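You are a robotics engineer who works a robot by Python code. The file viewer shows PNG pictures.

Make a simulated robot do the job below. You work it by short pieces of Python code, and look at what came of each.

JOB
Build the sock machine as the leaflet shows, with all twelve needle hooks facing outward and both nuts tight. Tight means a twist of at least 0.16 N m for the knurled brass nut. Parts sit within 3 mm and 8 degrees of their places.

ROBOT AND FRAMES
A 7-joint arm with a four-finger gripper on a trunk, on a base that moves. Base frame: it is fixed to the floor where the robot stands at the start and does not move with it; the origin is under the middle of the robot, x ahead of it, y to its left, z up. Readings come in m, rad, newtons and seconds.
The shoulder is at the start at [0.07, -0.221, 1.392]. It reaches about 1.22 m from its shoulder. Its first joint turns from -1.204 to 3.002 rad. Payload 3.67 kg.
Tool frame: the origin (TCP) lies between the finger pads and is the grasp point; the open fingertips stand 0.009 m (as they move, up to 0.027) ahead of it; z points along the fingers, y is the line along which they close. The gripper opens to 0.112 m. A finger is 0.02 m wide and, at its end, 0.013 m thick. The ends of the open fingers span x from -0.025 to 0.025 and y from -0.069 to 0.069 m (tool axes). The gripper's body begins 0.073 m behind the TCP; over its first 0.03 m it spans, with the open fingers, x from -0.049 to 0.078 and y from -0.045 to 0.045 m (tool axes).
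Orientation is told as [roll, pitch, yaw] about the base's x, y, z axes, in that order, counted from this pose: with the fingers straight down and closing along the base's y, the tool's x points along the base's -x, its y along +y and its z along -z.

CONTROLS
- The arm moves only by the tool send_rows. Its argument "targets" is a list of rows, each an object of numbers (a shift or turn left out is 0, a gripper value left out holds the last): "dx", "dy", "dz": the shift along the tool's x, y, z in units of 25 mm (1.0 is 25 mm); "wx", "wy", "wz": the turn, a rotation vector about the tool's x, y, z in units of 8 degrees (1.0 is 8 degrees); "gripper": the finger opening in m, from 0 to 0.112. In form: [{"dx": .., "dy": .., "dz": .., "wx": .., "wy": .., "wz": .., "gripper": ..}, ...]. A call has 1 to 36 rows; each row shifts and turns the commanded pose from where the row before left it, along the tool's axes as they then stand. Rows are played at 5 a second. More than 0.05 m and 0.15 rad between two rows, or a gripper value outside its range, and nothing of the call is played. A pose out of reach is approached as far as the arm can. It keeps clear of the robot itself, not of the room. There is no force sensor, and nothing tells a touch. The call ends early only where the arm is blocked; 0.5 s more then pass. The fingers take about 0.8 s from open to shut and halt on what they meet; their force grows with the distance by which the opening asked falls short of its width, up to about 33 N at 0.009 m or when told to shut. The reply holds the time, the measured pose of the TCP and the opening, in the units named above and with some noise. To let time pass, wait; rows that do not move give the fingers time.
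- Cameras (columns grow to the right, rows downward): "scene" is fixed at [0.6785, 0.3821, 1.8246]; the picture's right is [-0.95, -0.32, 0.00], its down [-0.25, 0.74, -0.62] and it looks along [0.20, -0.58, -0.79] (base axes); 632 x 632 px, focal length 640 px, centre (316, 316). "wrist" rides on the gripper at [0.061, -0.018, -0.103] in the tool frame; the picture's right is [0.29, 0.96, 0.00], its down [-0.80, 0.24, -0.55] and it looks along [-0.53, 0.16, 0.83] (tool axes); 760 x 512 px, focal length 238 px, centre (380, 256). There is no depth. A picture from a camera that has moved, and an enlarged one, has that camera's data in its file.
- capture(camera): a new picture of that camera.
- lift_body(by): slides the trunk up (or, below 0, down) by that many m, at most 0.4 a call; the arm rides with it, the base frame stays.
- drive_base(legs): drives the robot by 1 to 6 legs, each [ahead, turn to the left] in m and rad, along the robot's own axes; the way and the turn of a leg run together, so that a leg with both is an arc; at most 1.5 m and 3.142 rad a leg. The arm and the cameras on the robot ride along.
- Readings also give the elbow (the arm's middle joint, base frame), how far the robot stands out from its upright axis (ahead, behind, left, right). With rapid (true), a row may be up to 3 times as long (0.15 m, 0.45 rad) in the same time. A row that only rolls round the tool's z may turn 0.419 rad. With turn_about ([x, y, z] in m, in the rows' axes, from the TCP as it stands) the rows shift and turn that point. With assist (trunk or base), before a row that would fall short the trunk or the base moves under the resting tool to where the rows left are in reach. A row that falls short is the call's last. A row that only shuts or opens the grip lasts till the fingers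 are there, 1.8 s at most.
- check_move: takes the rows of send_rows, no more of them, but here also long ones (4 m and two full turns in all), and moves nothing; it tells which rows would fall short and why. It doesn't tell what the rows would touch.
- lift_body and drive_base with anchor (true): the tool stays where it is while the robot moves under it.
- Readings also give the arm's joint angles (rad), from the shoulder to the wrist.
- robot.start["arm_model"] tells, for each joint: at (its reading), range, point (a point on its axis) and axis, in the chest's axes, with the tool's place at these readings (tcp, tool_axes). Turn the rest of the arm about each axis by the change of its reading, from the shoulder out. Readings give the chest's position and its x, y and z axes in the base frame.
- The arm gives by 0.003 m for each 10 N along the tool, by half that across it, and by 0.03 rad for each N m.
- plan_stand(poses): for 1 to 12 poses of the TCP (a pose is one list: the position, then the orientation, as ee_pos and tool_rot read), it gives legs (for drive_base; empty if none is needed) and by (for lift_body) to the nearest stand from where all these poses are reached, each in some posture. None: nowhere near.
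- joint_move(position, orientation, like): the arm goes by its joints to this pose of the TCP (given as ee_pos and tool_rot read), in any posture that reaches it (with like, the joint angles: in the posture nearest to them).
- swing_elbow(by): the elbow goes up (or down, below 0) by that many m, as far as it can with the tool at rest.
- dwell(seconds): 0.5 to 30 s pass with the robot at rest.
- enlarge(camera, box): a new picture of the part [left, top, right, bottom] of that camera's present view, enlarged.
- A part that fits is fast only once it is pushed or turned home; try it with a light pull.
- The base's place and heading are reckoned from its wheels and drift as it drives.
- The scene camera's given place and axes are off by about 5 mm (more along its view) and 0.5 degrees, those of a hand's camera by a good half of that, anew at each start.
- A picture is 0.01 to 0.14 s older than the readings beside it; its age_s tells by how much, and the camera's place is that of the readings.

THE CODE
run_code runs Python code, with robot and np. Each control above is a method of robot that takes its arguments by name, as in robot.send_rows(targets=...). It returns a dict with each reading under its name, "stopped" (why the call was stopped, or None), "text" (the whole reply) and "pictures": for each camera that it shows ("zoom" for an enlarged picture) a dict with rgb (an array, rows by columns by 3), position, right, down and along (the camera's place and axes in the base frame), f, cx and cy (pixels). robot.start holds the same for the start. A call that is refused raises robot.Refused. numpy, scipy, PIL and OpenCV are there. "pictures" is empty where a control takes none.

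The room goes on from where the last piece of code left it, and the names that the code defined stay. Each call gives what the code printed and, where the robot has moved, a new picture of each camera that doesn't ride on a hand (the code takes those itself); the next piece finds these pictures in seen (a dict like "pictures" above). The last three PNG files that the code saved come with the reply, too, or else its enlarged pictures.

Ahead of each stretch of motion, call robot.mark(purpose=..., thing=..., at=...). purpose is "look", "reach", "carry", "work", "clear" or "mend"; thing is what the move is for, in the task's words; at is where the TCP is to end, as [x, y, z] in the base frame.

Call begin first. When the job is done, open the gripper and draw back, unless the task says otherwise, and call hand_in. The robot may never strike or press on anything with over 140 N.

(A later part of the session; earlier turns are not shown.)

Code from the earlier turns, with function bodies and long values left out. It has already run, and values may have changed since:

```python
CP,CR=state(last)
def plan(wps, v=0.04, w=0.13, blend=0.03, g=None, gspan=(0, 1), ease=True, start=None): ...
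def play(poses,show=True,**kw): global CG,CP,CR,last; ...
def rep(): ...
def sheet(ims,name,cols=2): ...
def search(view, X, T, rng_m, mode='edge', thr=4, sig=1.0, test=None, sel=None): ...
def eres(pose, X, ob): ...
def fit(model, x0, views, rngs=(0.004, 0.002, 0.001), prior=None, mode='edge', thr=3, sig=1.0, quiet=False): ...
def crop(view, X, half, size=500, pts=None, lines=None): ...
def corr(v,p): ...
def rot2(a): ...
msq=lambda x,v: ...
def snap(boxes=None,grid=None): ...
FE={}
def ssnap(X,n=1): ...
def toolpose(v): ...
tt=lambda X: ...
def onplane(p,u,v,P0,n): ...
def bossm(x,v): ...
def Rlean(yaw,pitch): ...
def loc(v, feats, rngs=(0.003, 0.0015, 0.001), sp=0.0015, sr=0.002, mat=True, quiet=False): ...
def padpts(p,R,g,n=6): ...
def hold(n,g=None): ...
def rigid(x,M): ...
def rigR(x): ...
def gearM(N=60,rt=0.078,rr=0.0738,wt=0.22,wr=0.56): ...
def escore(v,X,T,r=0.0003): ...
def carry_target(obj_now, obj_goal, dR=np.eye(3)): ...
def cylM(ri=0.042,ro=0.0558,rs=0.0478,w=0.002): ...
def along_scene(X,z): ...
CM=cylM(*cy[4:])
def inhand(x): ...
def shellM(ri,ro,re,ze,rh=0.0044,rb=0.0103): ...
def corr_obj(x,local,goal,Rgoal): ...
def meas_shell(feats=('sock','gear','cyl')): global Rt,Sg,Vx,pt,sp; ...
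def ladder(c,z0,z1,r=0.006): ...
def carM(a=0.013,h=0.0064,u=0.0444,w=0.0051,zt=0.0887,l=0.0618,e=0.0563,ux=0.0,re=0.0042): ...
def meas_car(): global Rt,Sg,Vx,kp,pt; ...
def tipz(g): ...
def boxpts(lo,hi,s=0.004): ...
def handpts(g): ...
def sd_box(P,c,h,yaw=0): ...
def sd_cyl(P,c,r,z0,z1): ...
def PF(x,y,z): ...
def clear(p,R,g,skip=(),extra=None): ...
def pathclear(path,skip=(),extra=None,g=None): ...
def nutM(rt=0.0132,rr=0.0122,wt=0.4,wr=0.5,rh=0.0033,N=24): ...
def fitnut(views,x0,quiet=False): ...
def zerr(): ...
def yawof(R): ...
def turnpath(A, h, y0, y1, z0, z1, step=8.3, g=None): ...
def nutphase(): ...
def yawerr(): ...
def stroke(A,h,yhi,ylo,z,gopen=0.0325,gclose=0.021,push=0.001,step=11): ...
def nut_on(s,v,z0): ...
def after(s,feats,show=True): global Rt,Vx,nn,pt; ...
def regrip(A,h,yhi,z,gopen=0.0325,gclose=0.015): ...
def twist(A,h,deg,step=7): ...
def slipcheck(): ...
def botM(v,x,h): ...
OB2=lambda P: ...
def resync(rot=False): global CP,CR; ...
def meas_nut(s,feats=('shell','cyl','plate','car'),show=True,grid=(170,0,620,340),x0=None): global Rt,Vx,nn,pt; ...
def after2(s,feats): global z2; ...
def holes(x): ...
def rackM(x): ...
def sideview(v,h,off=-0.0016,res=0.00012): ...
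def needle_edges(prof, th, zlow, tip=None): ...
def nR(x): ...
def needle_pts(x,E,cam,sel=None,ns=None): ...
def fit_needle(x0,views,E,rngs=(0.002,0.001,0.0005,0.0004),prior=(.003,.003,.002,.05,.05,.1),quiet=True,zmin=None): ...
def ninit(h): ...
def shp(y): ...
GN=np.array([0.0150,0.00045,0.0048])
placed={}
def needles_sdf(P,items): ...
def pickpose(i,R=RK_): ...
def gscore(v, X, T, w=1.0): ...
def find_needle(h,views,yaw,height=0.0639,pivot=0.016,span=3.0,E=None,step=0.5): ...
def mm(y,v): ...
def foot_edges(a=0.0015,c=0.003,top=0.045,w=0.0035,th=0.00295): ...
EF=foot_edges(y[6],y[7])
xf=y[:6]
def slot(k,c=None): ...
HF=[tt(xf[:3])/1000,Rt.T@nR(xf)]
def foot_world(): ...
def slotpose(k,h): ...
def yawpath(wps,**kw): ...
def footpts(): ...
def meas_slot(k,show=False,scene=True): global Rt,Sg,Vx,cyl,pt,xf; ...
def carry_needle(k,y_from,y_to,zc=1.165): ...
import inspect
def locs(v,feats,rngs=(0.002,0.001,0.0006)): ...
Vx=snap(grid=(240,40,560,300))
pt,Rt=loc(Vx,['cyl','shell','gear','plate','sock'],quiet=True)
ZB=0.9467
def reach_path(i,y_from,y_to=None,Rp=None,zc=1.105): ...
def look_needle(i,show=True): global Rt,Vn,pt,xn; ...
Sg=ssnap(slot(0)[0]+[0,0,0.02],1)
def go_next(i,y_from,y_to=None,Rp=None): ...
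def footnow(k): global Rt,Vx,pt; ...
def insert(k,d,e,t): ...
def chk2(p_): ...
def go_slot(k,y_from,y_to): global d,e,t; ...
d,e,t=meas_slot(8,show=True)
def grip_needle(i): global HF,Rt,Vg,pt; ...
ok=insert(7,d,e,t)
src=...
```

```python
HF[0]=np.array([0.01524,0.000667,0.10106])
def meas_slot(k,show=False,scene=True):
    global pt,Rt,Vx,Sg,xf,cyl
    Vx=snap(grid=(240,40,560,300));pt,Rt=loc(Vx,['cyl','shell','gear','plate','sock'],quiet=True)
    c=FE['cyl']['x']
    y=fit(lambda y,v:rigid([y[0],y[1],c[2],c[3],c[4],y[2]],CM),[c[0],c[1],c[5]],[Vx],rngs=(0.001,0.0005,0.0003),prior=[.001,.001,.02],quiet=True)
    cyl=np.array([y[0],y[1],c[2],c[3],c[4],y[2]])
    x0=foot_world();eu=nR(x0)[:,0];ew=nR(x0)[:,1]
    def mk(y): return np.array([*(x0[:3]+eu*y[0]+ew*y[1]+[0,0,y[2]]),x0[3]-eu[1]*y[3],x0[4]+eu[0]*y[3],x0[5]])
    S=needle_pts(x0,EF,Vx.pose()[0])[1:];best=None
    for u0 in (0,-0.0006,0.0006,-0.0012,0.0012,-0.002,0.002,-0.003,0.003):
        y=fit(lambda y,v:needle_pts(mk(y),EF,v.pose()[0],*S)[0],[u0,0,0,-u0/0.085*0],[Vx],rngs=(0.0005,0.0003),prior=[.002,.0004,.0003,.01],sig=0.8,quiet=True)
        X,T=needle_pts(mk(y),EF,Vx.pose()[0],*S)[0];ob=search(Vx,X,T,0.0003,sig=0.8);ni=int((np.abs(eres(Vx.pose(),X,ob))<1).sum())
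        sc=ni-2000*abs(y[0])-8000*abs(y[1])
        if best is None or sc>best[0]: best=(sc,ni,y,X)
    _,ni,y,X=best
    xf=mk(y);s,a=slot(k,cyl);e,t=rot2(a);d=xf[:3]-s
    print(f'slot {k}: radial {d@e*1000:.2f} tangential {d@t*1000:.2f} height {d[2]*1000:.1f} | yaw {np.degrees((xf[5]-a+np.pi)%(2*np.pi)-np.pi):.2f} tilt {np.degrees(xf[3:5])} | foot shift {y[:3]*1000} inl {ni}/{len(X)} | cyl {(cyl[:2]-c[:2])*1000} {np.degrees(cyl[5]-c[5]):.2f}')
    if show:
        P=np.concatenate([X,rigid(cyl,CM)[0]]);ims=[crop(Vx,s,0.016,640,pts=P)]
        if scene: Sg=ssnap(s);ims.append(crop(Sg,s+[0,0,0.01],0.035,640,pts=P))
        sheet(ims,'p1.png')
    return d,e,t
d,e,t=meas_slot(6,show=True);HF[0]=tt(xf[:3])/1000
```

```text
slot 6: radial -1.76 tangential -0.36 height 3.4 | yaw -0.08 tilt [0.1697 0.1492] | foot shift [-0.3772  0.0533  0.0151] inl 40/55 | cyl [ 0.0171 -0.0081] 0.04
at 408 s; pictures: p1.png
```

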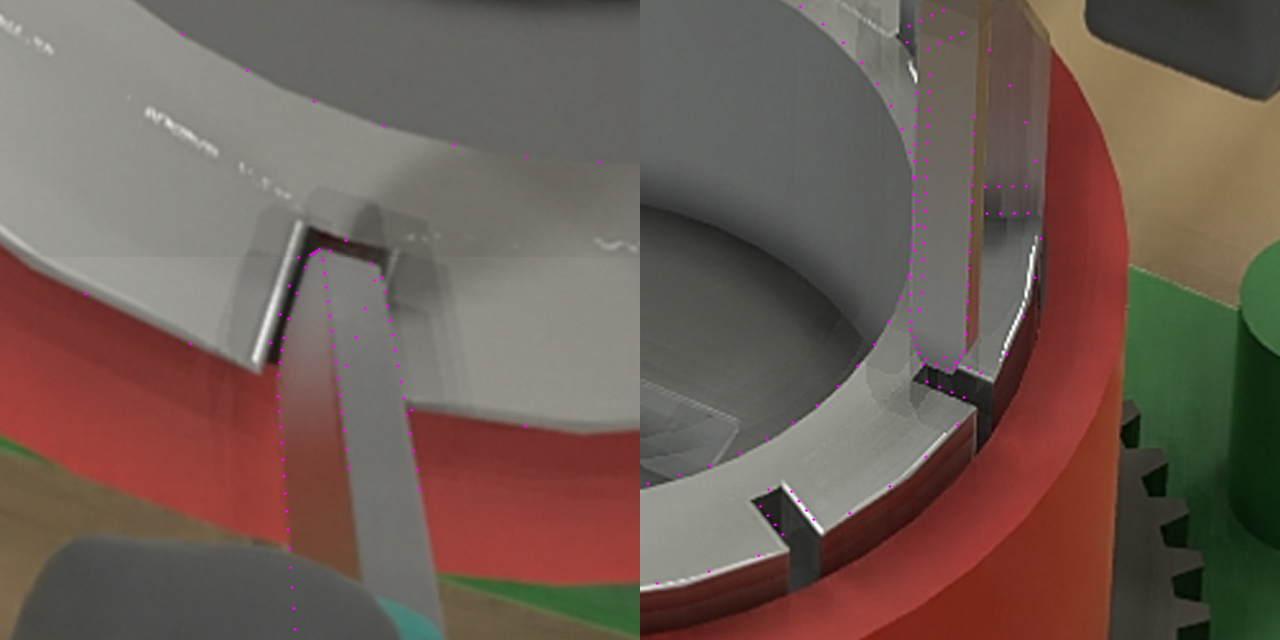

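```python
ok=insert(6,d,e,t);print(ok)
if ok: go_next(4,169.8)
```

```text
mouth: lag -1.51 radial -0.69 tang -0.81 height -4.69
floor: lag 1.83 radial -0.37 tang 0.14 foot z 0.9468
True
18 every row is in reach
min clearance mm 11.7 needles row 14 of 15
t 415.6 p [0.9802 0.0563 1.0247] err mm [ 0.5747 -0.5663 -1.3   ] rot err deg [-0.0205 -0.1127 -0.0234] gap 0.016 q [1.876, 0.269, 0.913, 1.904, -1.445, -0.948, 0.103] trunk [-0.84, 0.0]
loc d [-0.282  -2.4161 -0.0089  0.0327  0.6637 -0.5784] [('rack', 87, 100)] mat 20 0.05
tool [0.9809 0.0552 1.0249] minus cmd mm [ 1.2604 -1.7001 -1.0678] rot deg [-0.1402 -0.0511 -0.0028]
needle 4 top in tool [12.4466  1.4937 37.7636] off hole mm [0.1009 0.0027] z 0.9872 tilt [-0.0733  0.0137] yaw 79.6 inl 78 105
at 416 s; pictures: scene, p1.png
```

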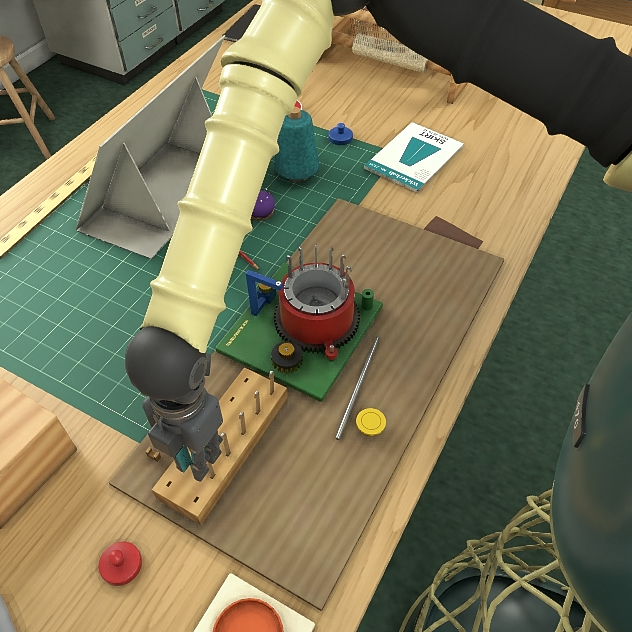

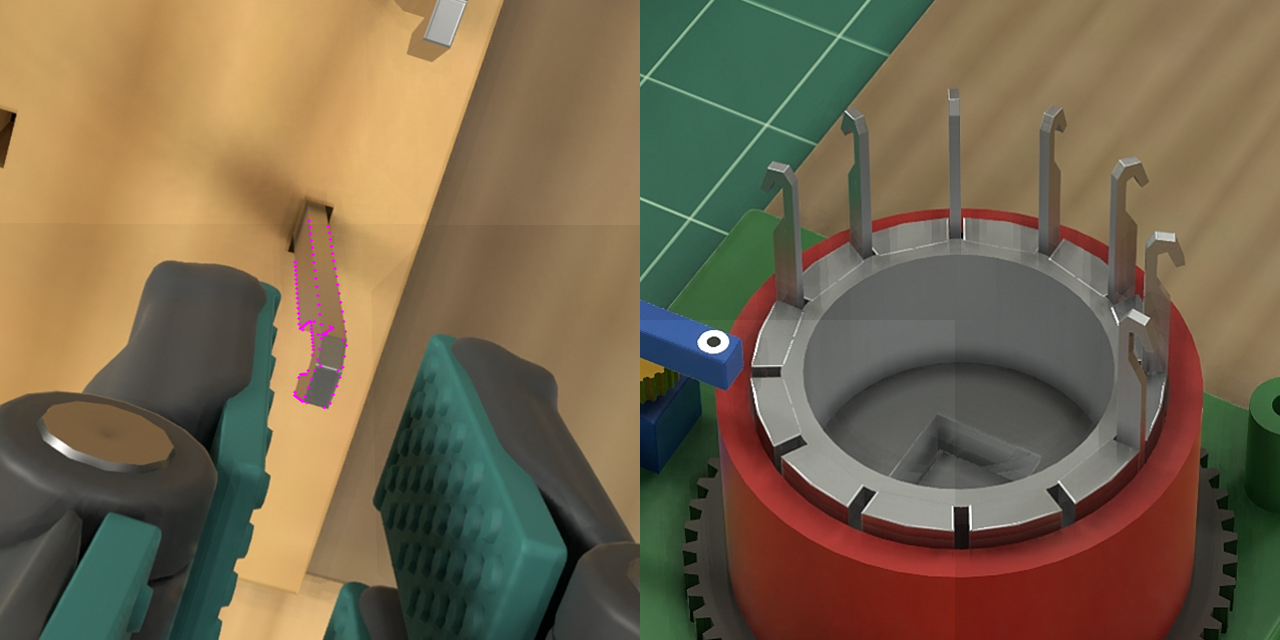

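```python
if grip_needle(4): go_slot(5,79.7,139.8)
```

```text
upright top in tool before closing [14.9283  1.1684  4.1286]
t 418.1 p [0.9805 0.0598 0.9918] err mm [ 2.2205  0.1696 -1.2282] rot err deg [-0.0205 -0.1127 -0.0234] gap 0.0031 q [1.836, 0.25, 0.89, 1.881, -1.484, -0.92, 0.12] trunk [-0.84, 0.0]
top [15.0952  0.4508  4.4763] HF [ 14.7699   0.6671 100.5755] up [ 0.0034 -0.0026 -1.    ]
20 every row is in reach
min clearance mm 22.7 placed row 8 of 10
t 422.6 p [ 0.8789 -0.2608  1.0962] err mm [-0.537   1.0945 -1.0346] rot err deg [-0.1962  0.2653  0.0833] gap 0.0031 q [2.091, 1.04, 0.787, 2.321, -1.6, -1.166, -1.265] trunk [-0.84, 0.0]
slot 5: radial -2.03 tangential -0.44 height 3.2 | yaw 0.02 tilt [-0.3029 -0.0774] | foot shift [-0.4809  0.1564  0.0195] inl 41/55 | cyl [ 0.0084 -0.0199] 0.03
at 423 s; pictures: scene, p1.png
```

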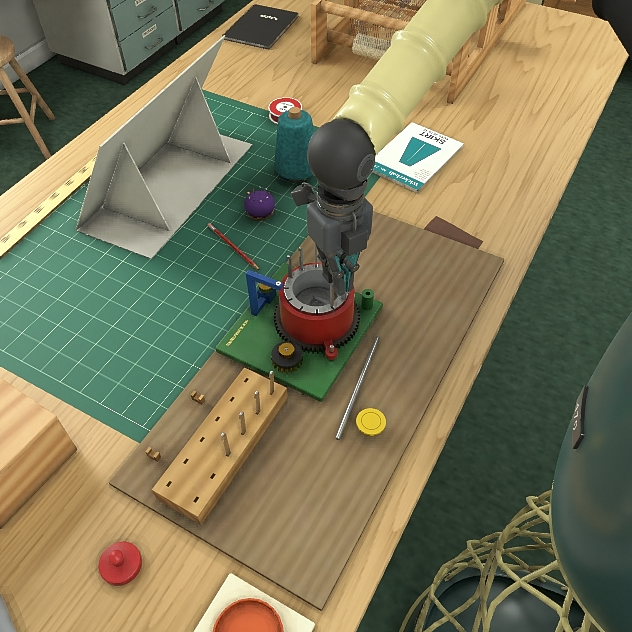

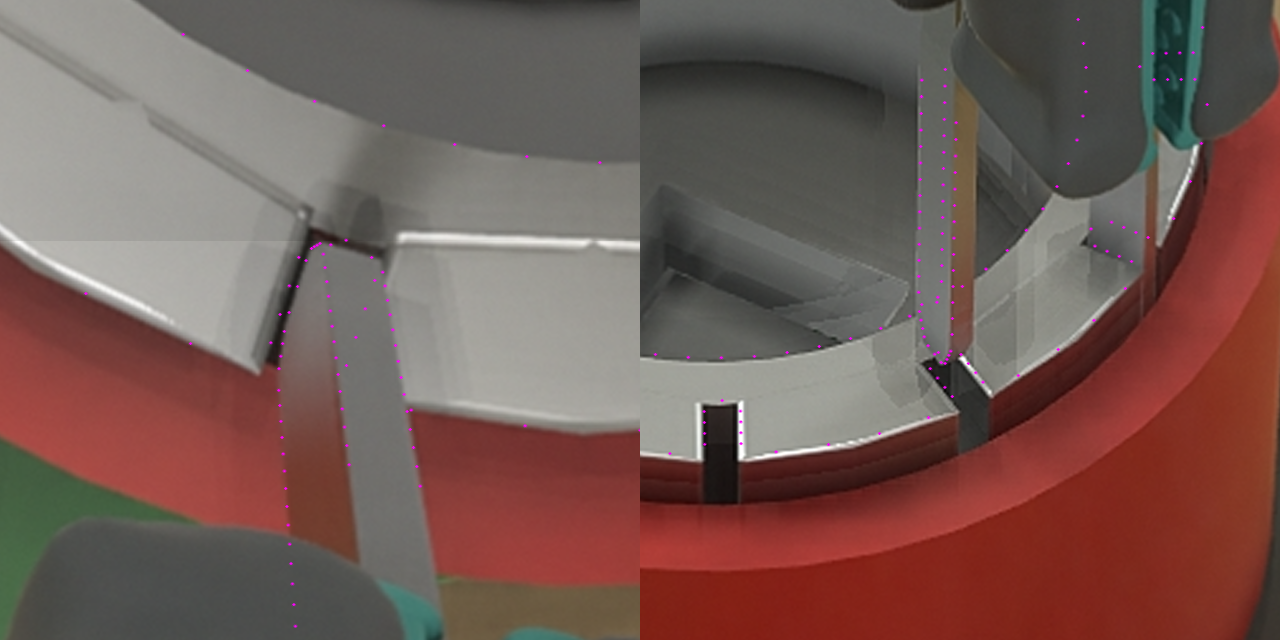

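```python
ok=insert(5,d,e,t);print(ok)
if ok: go_next(3,139.8)
```

```text
centred: radial 0.31 tang -0.72 height 1.79
  centred: radial -0.01 tang -0.30 height 1.53
mouth: lag 0.43 radial -0.80 tang 0.08 height -4.09
floor: lag 2.13 radial -0.15 tang 0.15 foot z 0.9461
True
14 every row is in reach
min clearance mm 11.7 needles row 10 of 11
t 430.6 p [0.9742 0.0154 1.0275] err mm [ 2.0585 -0.1959  1.5   ] rot err deg [-0.2819  0.0509  0.0912] gap 0.0158 q [1.831, 0.386, 0.963, 1.958, -1.52, -1.019, 0.091] trunk [-0.84, 0.0]
loc d [ 0.0697 -3.0717 -0.817   0.5156  1.2095  0.5946] [('rack', 107, 119)] mat 50 0.27
tool [0.9752 0.0146 1.0255] minus cmd mm [ 3.0112 -1.0031 -0.5189] rot deg [-0.198   0.0973  0.0998]
needle 3 top in tool [13.6316  3.0231 37.9529] off hole mm [ 0.0605 -0.2418] z 0.9876 tilt [0.0669 0.0657] yaw 79.7 inl 74 105
at 431 s; pictures: scene, p1.png
```

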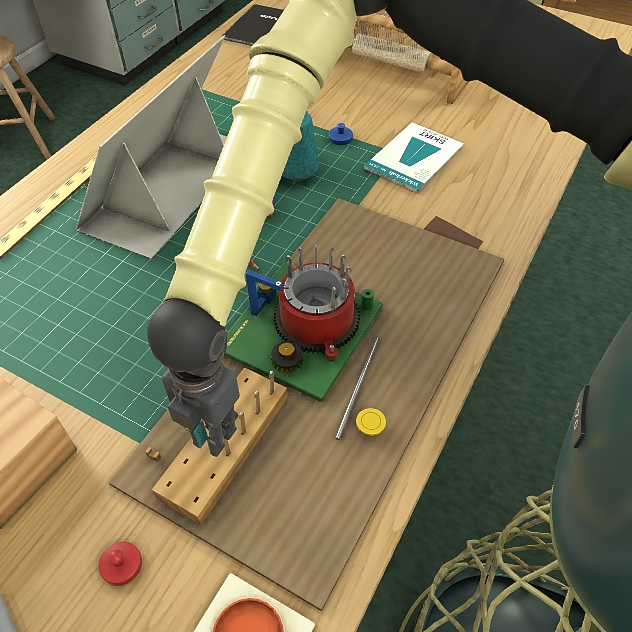

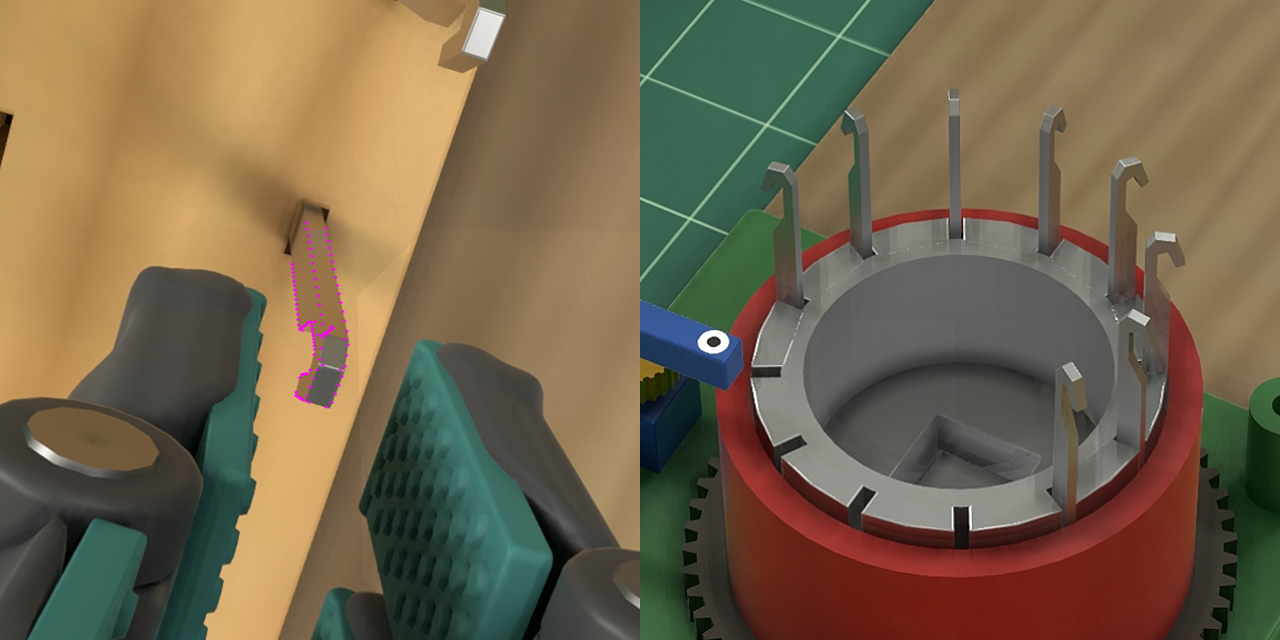

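```python
if grip_needle(3): go_slot(4,79.7,109.8)
```

```text
upright top in tool before closing [14.6278  0.7841  4.3445]
t 432.4 p [0.9724 0.0174 0.9918] err mm [ 2.7065  0.0989 -1.045 ] rot err deg [-0.2819  0.0509  0.0912] gap 0.0032 q [1.798, 0.361, 0.929, 1.939, -1.559, -0.979, 0.11] trunk [-0.84, 0.0]
top [14.2338  1.0748  3.9409] HF [ 13.645    0.6671 100.0391] up [ 0.0061 -0.0026 -1.    ]
18 every row is in reach
min clearance mm 22.7 placed row 6 of 8
t 436.2 p [ 0.9099 -0.2423  1.0963] err mm [ 1.1753  0.1481 -0.3606] rot err deg [0.1362 0.1478 0.0608] gap 0.0032 q [2.016, 0.983, 0.864, 2.255, -1.588, -1.169, -0.737] trunk [-0.84, 0.0]
slot 4: radial -1.48 tangential -1.97 height 3.3 | yaw -0.07 tilt [0.0281 0.1169] | foot shift [-0.5629  0.1128 -0.0134] inl 38/55 | cyl [ 0.0194 -0.0234] 0.07
at 436 s; pictures: scene, p1.png
```

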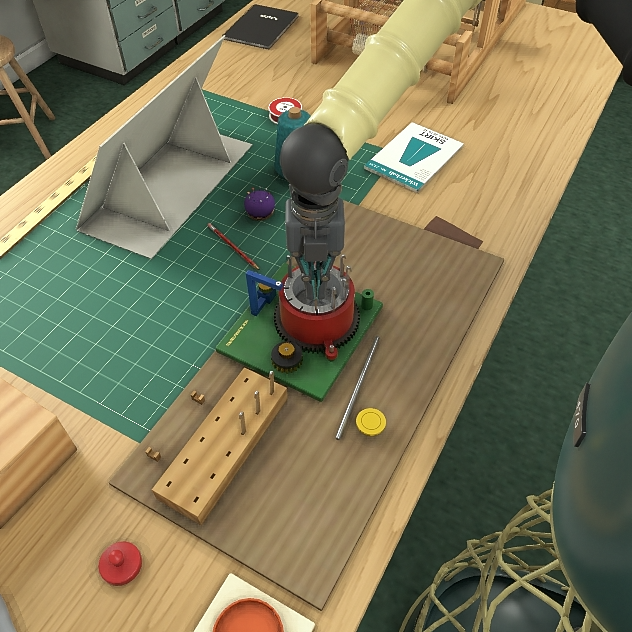

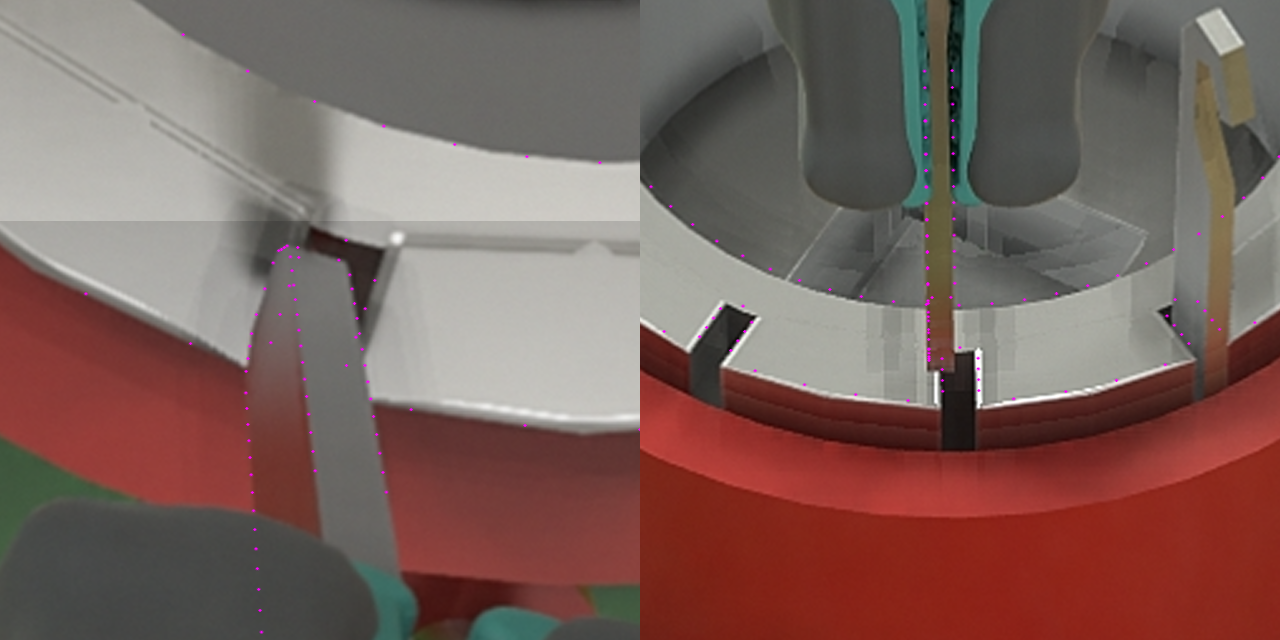

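```python
ok=insert(4,d,e,t);print(ok)
if ok: go_next(2,109.8)
```

```text
centred: radial -0.15 tang 0.18 height 1.97
mouth: lag -0.83 radial 0.10 tang 0.15 height -4.51
floor: lag 3.60 radial -0.39 tang -0.22 foot z 0.9472
True
12 every row is in reach
min clearance mm 11.7 needles row 8 of 9
t 443.1 p [ 0.967  -0.0248  1.0256] err mm [ 2.3423  0.8745 -0.4   ] rot err deg [ 0.123   0.0359 -0.0234] gap 0.0161 q [1.817, 0.482, 0.969, 2.012, -1.571, -1.04, 0.072] trunk [-0.84, 0.0]
loc d [ 1.1557 -1.0591 -0.6257 -0.0169 -0.6522  1.2669] [('rack', 112, 127)] mat 82 0.19
tool [ 0.9674 -0.027   1.0247] minus cmd mm [ 2.693  -1.3724 -1.3415] rot deg [0.1593 0.0795 0.0302]
needle 2 top in tool [13.2038  6.8295 37.843 ] off hole mm [-3.9312  0.7301] z 0.9868 tilt [-0.603  -2.5653] yaw 79.5 inl 76 105
at 443 s; pictures: scene, p1.png
```

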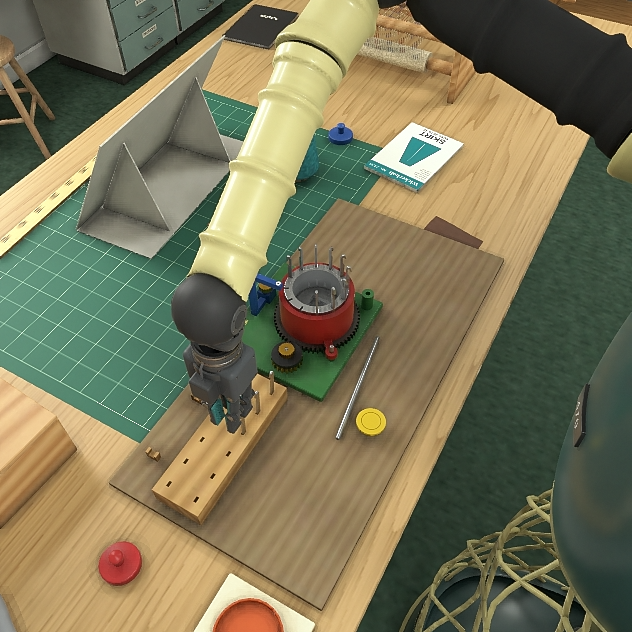

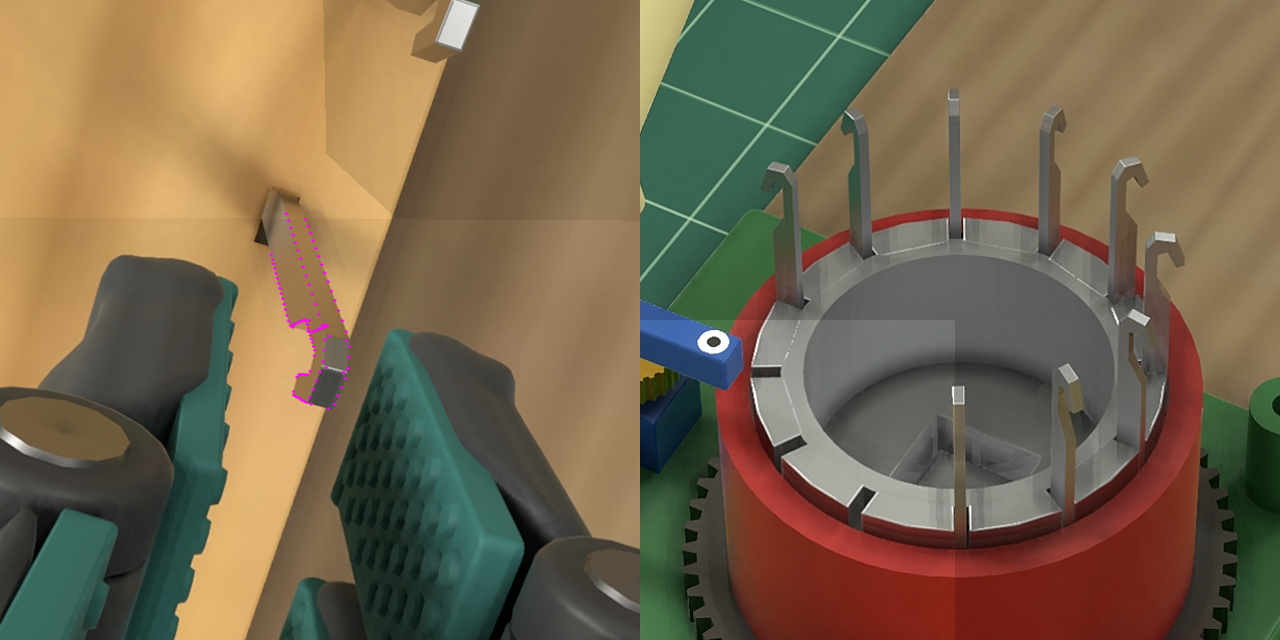

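```python
if grip_needle(2): go_slot(3,79.7,79.8)
```

```text
upright top in tool before closing [13.9925 -0.4384  5.5399]
t 445.3 p [ 0.963  -0.0242  0.9918] err mm [ 0.5216 -0.8265 -1.1714] rot err deg [ 0.123   0.0359 -0.0234] gap 0.0032 q [1.777, 0.464, 0.944, 1.995, -1.616, -1.011, 0.094] trunk [-0.84, 0.0]
top [13.8306 -0.1454  5.0156] HF [ 14.0735   0.6671 101.0049] up [-0.0025 -0.0026 -1.    ]
17 every row is in reach
min clearance mm 22.7 placed row 5 of 7
t 448.9 p [ 0.9461 -0.2398  1.0985] err mm [2.6624 0.085  0.7443] rot err deg [-0.0904 -0.0082 -0.1337] gap 0.0032 q [1.991, 0.953, 0.901, 2.176, -1.552, -1.173, -0.262] trunk [-0.84, 0.0]
slot 3: radial -1.59 tangential -2.79 height 4.2 | yaw -0.24 tilt [0.2853 0.0206] | foot shift [-0.7084  0.1221  0.0184] inl 43/55 | cyl [ 0.013  -0.0309] 0.18
at 449 s; pictures: scene, p1.png
```

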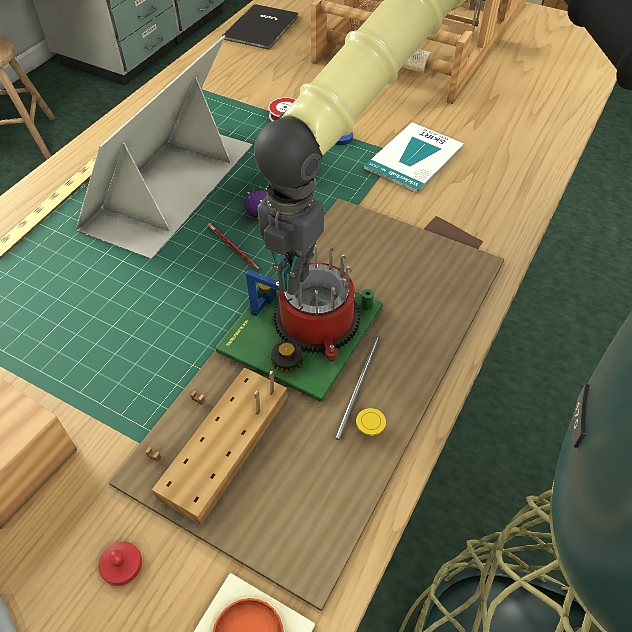

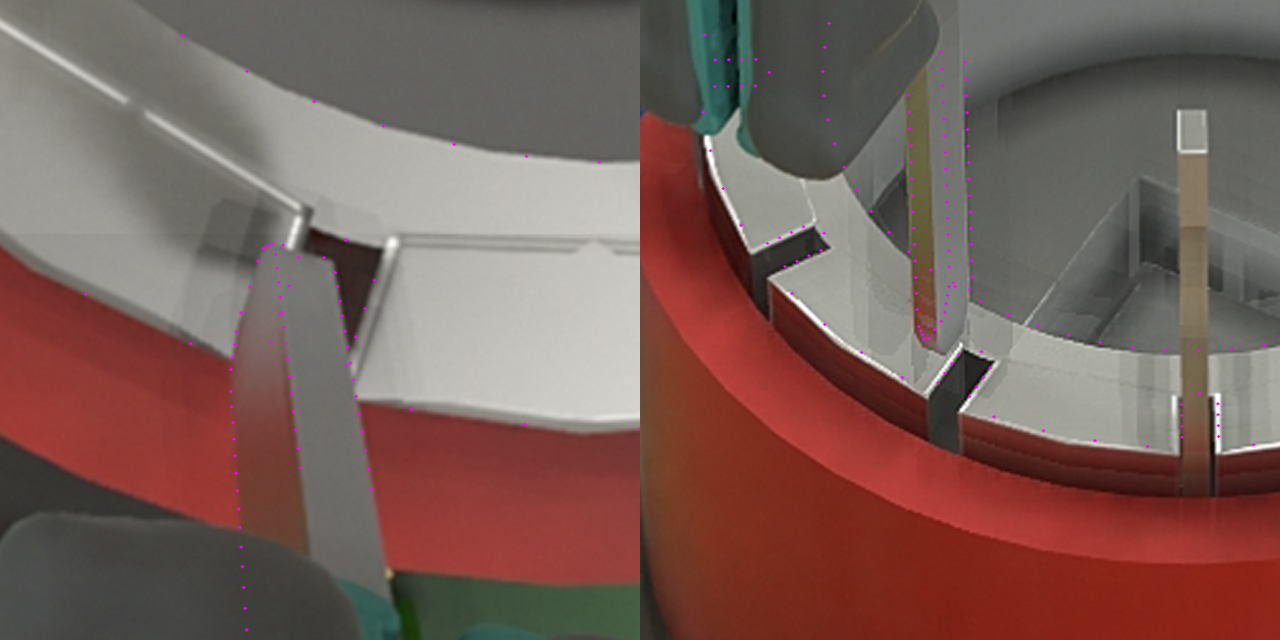

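```python
ok=insert(3,d,e,t);print(ok)
GN[2]=0.0078
if ok: go_next(1,79.8)
```

```text
centred: radial -0.42 tang 0.59 height 1.82
  centred: radial 0.33 tang -0.40 height 1.46
mouth: lag 1.66 radial 0.31 tang -0.46 height -4.85
False
at 451 s; pictures: scene, 2883_zoom.png, 2884_zoom.png, 2885_zoom.png
```

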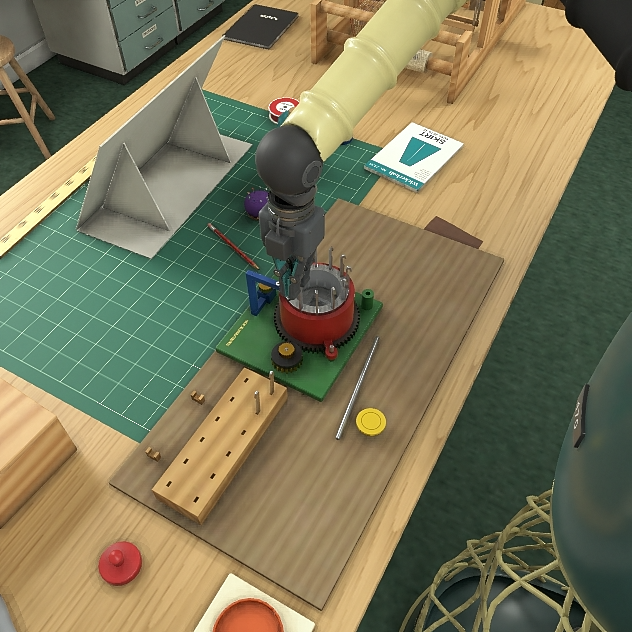

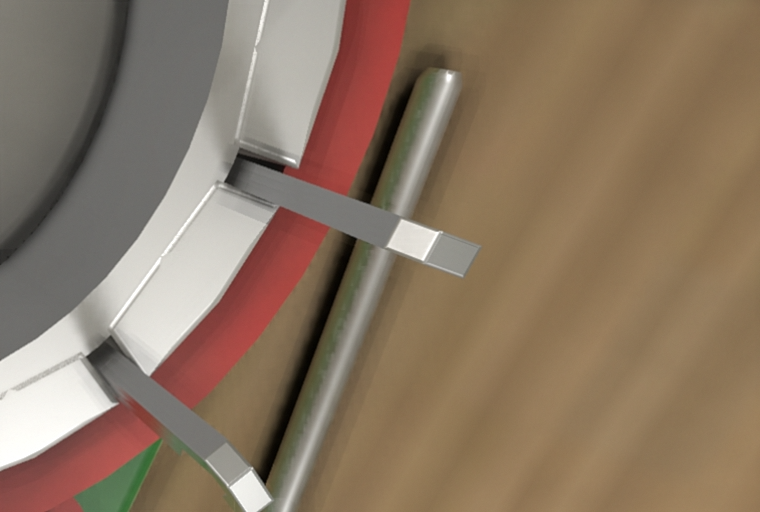

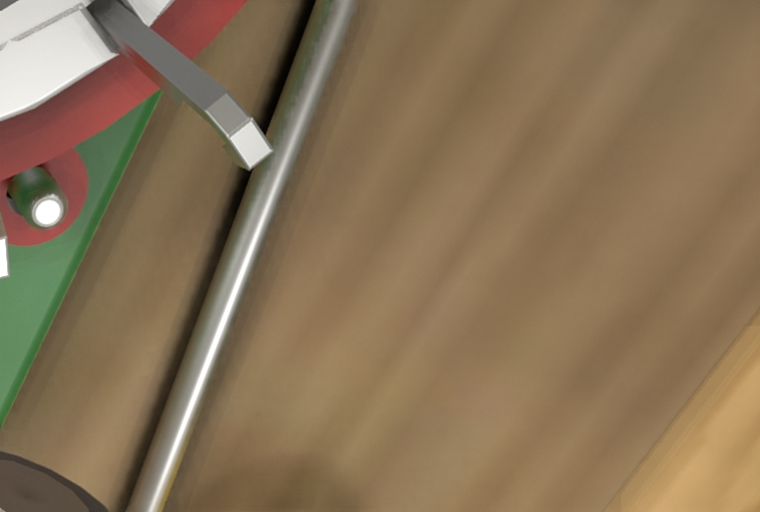

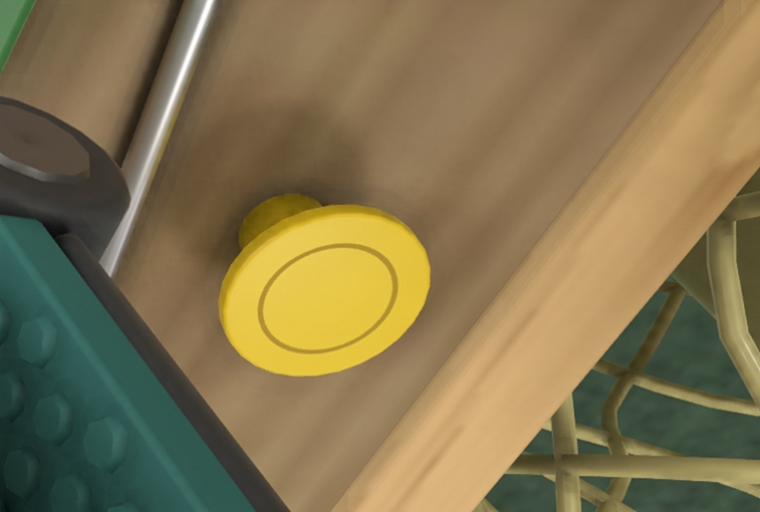

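```python
VR1=snap(grid=(240,20,760,420));loc(VR1,['cyl','shell','gear','plate','sock'])
def to_floor(k,dd,e,t):
    s=slot(k)[0];zf=s[2]+dd[2];z0=zerr();P1=CP-e*(dd@e)*0.7-t*(dd@t)*0.7
    robot.mark(purpose='work',thing='needle',at=list(P1+[0,0,ZB-zf]))
    play(plan([(P1+[0,0,ZB+0.001-zf],CR)],v=0.013)+[(P1+[0,0,ZB-0.002-zf],CR,None)],show=False)
    lag=zerr()-z0;dd=footnow(k)
    print(f'floor: lag {lag*1000:.2f} radial {dd@e*1000:.2f} tang {dd@t*1000:.2f} foot z {s[2]+dd[2]:.4f}')
    ok=abs(s[2]+dd[2]-ZB)<0.0012
    if ok: placed[k]=(np.array([*s[:2],0.995]),slot(k)[1])
    return ok
def insert(k,d,e,t):
    robot.mark(purpose='carry',thing='needle',at=list(CP-d+[0,0,-0.045]))
    for it in range(3):
        if abs(d@t)<0.00042 and abs(d@e)<0.0018: break
        dz=max(d[2]-0.0015,0)
        play([(CP-e*(d@e)*0.9-t*(d@t)*0.85-[0,0,dz],CR,None)],show=False);d=footnow(k)
        print(f'  centred: radial {d@e*1000:.2f} tang {d@t*1000:.2f} height {d[2]*1000:.2f}')
    h=d[2];P1=CP-e*(d@e)*0.7-t*(d@t)*0.5
    play([(P1+[0,0,-h-0.0005],CR,None),(P1+[0,0,-h-0.0045],CR,None)],show=False)
    dd=footnow(k)
    print(f'mouth: radial {dd@e*1000:.2f} tang {dd@t*1000:.2f} height {dd[2]*1000:.2f}')
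    if dd[2]>-0.003: return False
    return to_floor(k,dd,e,t)
dd=footnow(3);print(dd*1000)
ok=dd[2]<-0.003 and to_floor(3,dd,e,t)
if ok:
    VR2=snap(grid=(240,20,760,420));loc(VR2,['cyl','shell','gear','plate','sock'],quiet=True)
    go_next(1,79.8)
```

```text
loc d [ 0.077  -1.8444 -1.0676  4.9584  2.2729  1.044 ] [('cyl', 157, 203), ('shell', 25, 100), ('gear', 14, 29), ('plate', 9, 36), ('sock', 47, 54)] mat 480 0.2
tool [ 0.9446 -0.2403  1.0879] minus cmd mm [ 3.2589 -2.5855 -0.8738] rot deg [ 0.1402  0.0693 -0.0913]
[ 0.5044  0.2204 -4.853 ]
floor: lag 0.86 radial 0.55 tang 0.27 foot z 0.9466
11 every row is in reach
min clearance mm 14.4 needles row 7 of 8
t 455.8 p [ 0.9582 -0.0662  1.0282] err mm [ 1.0262  0.7449 -0.8   ] rot err deg [-0.2871  0.3433 -0.0243] gap 0.0161 q [1.824, 0.567, 0.962, 2.059, -1.59, -1.065, 0.038] trunk [-0.84, 0.0]
loc d [ 0.2364 -1.9197 -0.5278  0.0308  1.4067  1.0801] [('rack', 110, 122)] mat 129 0.17
tool [ 0.96   -0.068   1.0273] minus cmd mm [ 2.8318 -1.0072 -1.7122] rot deg [-0.2009  0.2702  0.0097]
needle 1 top in tool [13.4756  7.1612 40.5607] off hole mm [-4.31    0.6429] z 0.9868 tilt [-0.5416 -2.9064] yaw 79.7 inl 71 105
at 456 s; pictures: scene, p1.png
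```

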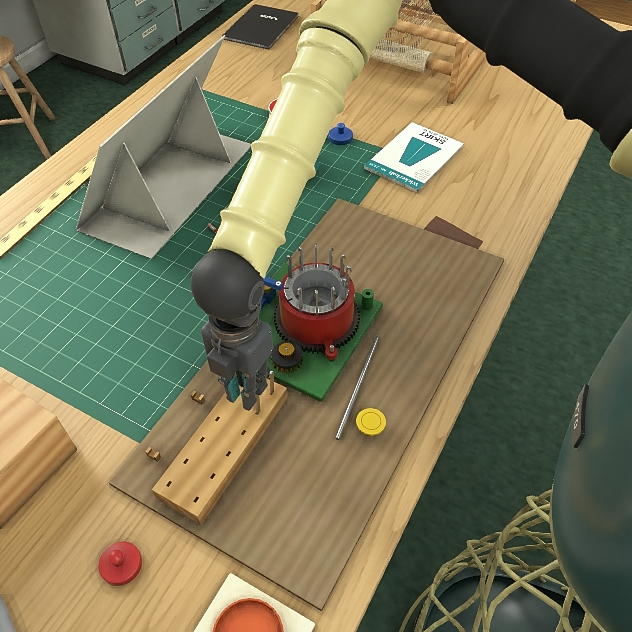

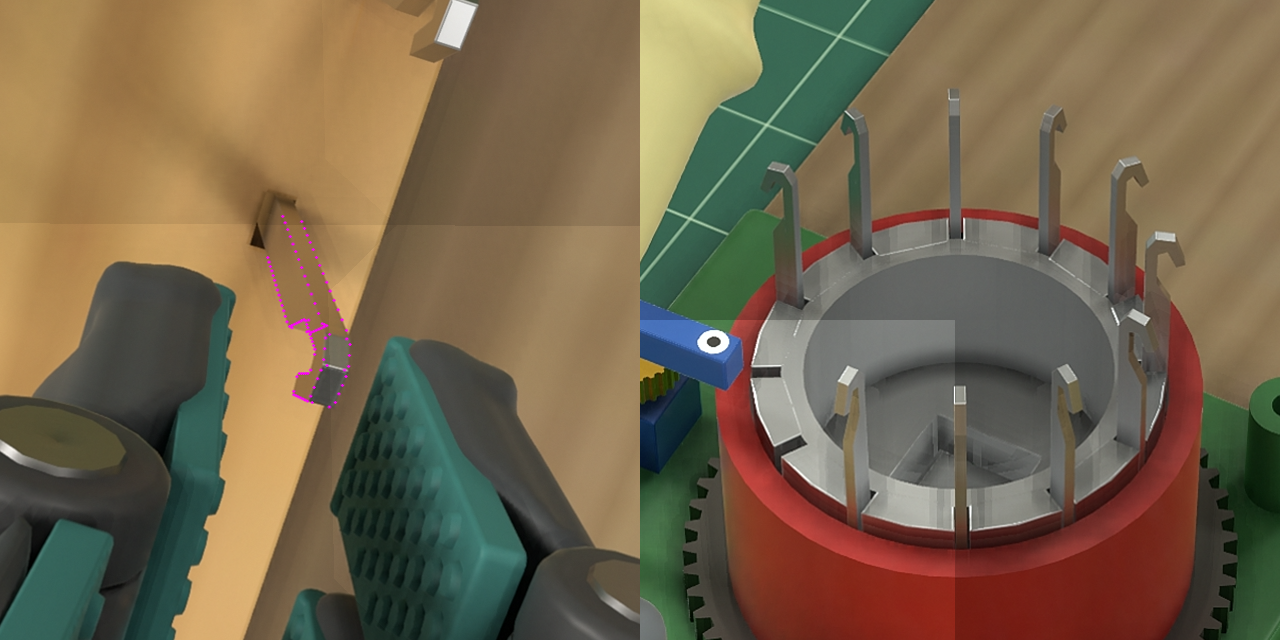

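```python
if grip_needle(1):
    p_=carry_needle(1,79.7,19.8);Pb,Rb=slotpose(1,-0.047)
    print('at the floor',clear(Pb,Rb,0.003,skip=('placed',)),clear(Pb,Rb,0.010,skip=('placed',)),clear(Pb,Rb,0.010))
    pathclear(p_[4:],extra=footpts(),g=0.003,skip=('shell',))
    go_slot(1,79.7,19.8)
```

```text
upright top in tool before closing [15.4185 -0.4027  7.5166]
t 458.3 p [ 0.9569 -0.0646  0.9958] err mm [ 2.1593  0.4979 -0.4589] rot err deg [-0.1846  0.2664 -0.0239] gap 0.0029 q [1.789, 0.552, 0.941, 2.046, -1.635, -1.033, 0.059] trunk [-0.84, 0.0]
top [14.7158  0.1254  8.3059] HF [ 14.5007   0.6671 104.267 ] up [ 0.0022 -0.0026 -1.    ]
at the floor (np.float64(0.004851624967440742), 'carrier') (np.float64(0.004166553044785974), 'carrier') (np.float64(0.004166553044785974), 'carrier')
min clearance mm 11.0 carrier row 10 of 13
19 every row is in reach
min clearance mm 20.1 carrier row 8 of 9
t 462.1 p [ 0.9971 -0.2837  1.1006] err mm [ 1.5269 -0.9941 -0.345 ] rot err deg [ 0.1303 -0.0886  0.0495] gap 0.0029 q [2.023, 0.956, 0.862, 2.046, -1.485, -1.166, 0.621] trunk [-0.84, 0.0]
slot 1: radial 1.26 tangential -1.70 height 4.1 | yaw 0.00 tilt [0.2887 0.0325] | foot shift [-0.3399  0.2186  0.0564] inl 47/55 | cyl [ 0.0034 -0.0315] 0.27
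at 462 s; pictures: scene, p1.png
```

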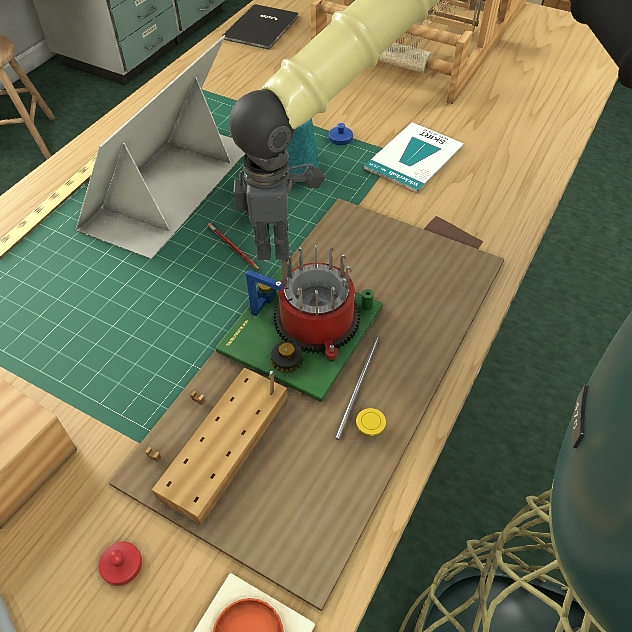

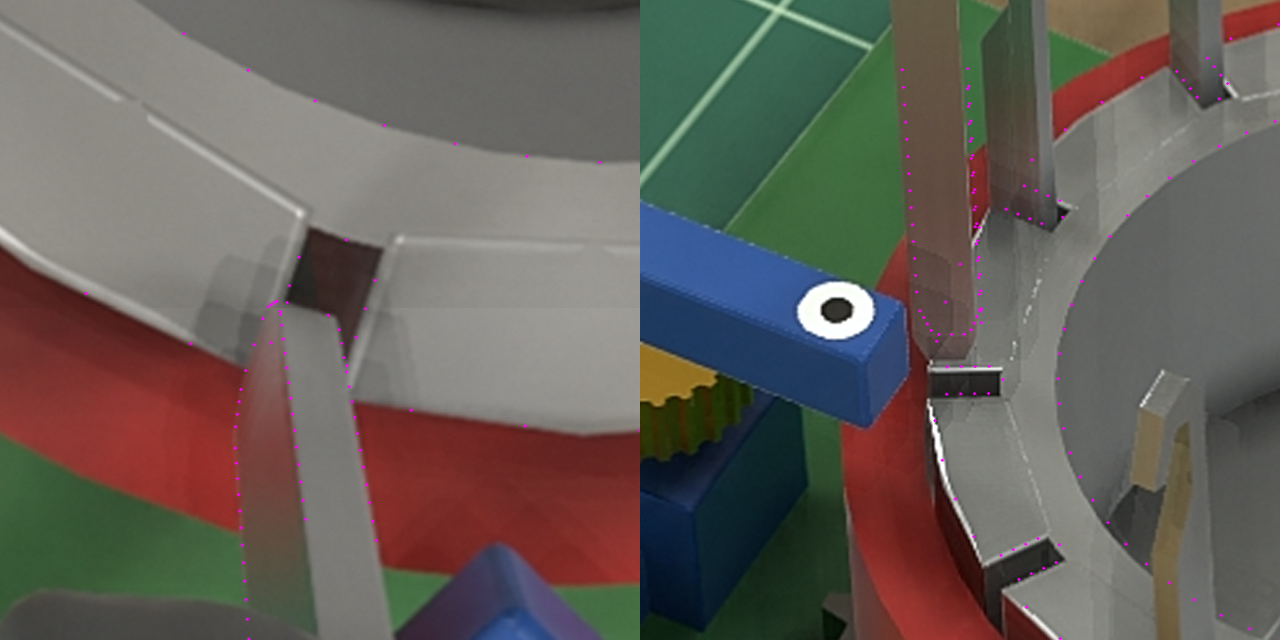

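```python
ok=insert(1,d,e,t);print(ok)
if ok: go_next(0,19.8)
```

```text
centred: radial 0.54 tang 0.30 height 1.69
mouth: radial 0.19 tang 0.90 height -4.36
floor: lag 1.56 radial 0.08 tang 0.46 foot z 0.9470
True
14 every row is in reach
min clearance mm 14.4 needles row 10 of 11
t 468.8 p [ 0.9513 -0.1059  1.0285] err mm [ 1.61    2.3152 -0.5   ] rot err deg [-0.0052  0.2921 -0.0236] gap 0.0159 q [1.85, 0.646, 0.923, 2.1, -1.606, -1.052, -0.003] trunk [-0.84, 0.0]
loc d [ 0.6725 -1.8172 -1.8986 -1.3885 -0.3791  1.5233] [('rack', 105, 112)] mat 169 0.17
tool [ 0.952  -0.1083  1.0275] minus cmd mm [ 2.3214 -0.1143 -1.4754] rot deg [-0.0158  0.361   0.0745]
needle 0 top in tool [14.213   6.7371 41.2148] off hole mm [-4.5885  0.8548] z 0.9864 tilt [-0.6065 -3.1461] yaw 79.5 inl 67 105
at 469 s; pictures: scene, p1.png
```

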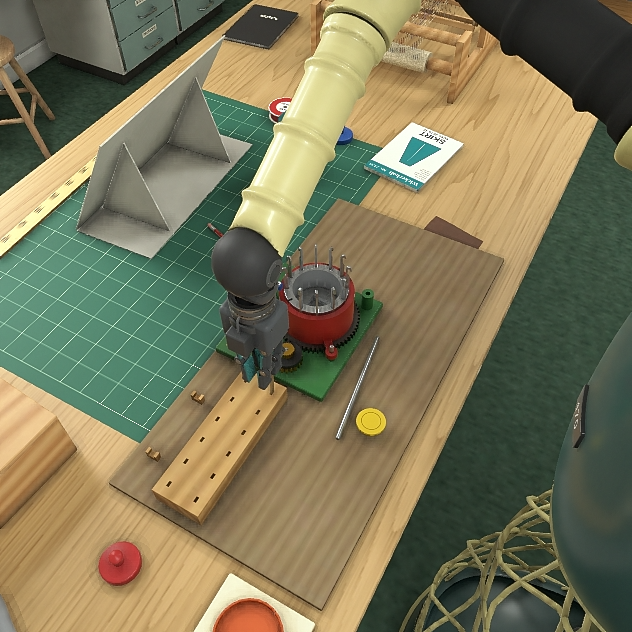

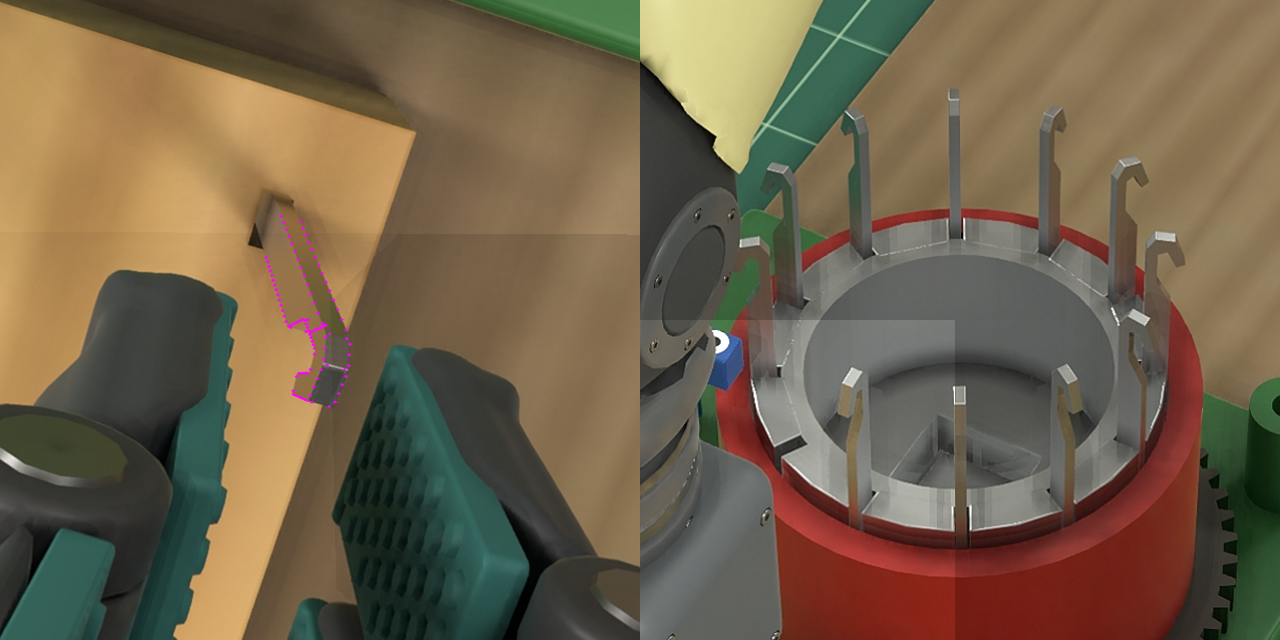

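```python
VR3=snap(grid=(240,20,760,512));loc(VR3,['rack'],sp=0.002,rngs=(0.003,0.002,0.001,0.0006))
if grip_needle(0):
    p_=carry_needle(2,79.7,49.8);Pb,Rb=slotpose(2,-0.047)
    print('at the floor',clear(Pb,Rb,0.003,skip=('placed',)),clear(Pb,Rb,0.010,skip=('placed',)),clear(Pb,Rb,0.010))
    pathclear(p_[4:],extra=footpts(),g=0.003,skip=('shell',))
    go_slot(2,79.7,49.8)
```

```text
loc d [ 0.64   -1.7851 -1.8718 -1.5648 -0.515   1.3376] [('rack', 101, 113)] mat 180 0.16
tool [ 0.952  -0.1083  1.0275] minus cmd mm [ 2.3155 -0.0989 -1.4615] rot deg [-0.0259  0.3532  0.0638]
upright top in tool before closing [14.1423 -0.2323  7.7382]
t 470.8 p [ 0.9482 -0.1083  0.9951] err mm [ 1.3244 -1.3391 -0.5235] rot err deg [-0.0256  0.1794 -0.0808] gap 0.0033 q [1.803, 0.632, 0.902, 2.084, -1.663, -1.019, 0.023] trunk [-0.84, 0.0]
top [13.9009 -0.0172  7.4459] HF [ 14.0486   0.6671 103.377 ] up [-0.0015 -0.0026 -1.    ]
at the floor (np.float64(0.004363837642497513), 'carrier') (np.float64(0.003430500298038712), 'carrier') (np.float64(0.0030905309714930962), 'placed')
min clearance mm 17.7 carrier row 6 of 9
15 every row is in reach
min clearance mm 22.7 placed row 3 of 5
t 473.8 p [ 0.976  -0.2536  1.1007] err mm [1.1013 0.9296 0.5869] rot err deg [-0.1634  0.0308  0.0725] gap 0.0033 q [2.011, 0.934, 0.874, 2.103, -1.513, -1.157, 0.185] trunk [-0.84, 0.0]
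slot 2: radial 0.89 tangential -2.09 height 3.8 | yaw -0.00 tilt [ 0.1647 -0.036 ] | foot shift [-0.4342  0.0929  0.0302] inl 42/55 | cyl [ 0.0137 -0.0091] 0.22
at 474 s; pictures: scene, p1.png
```

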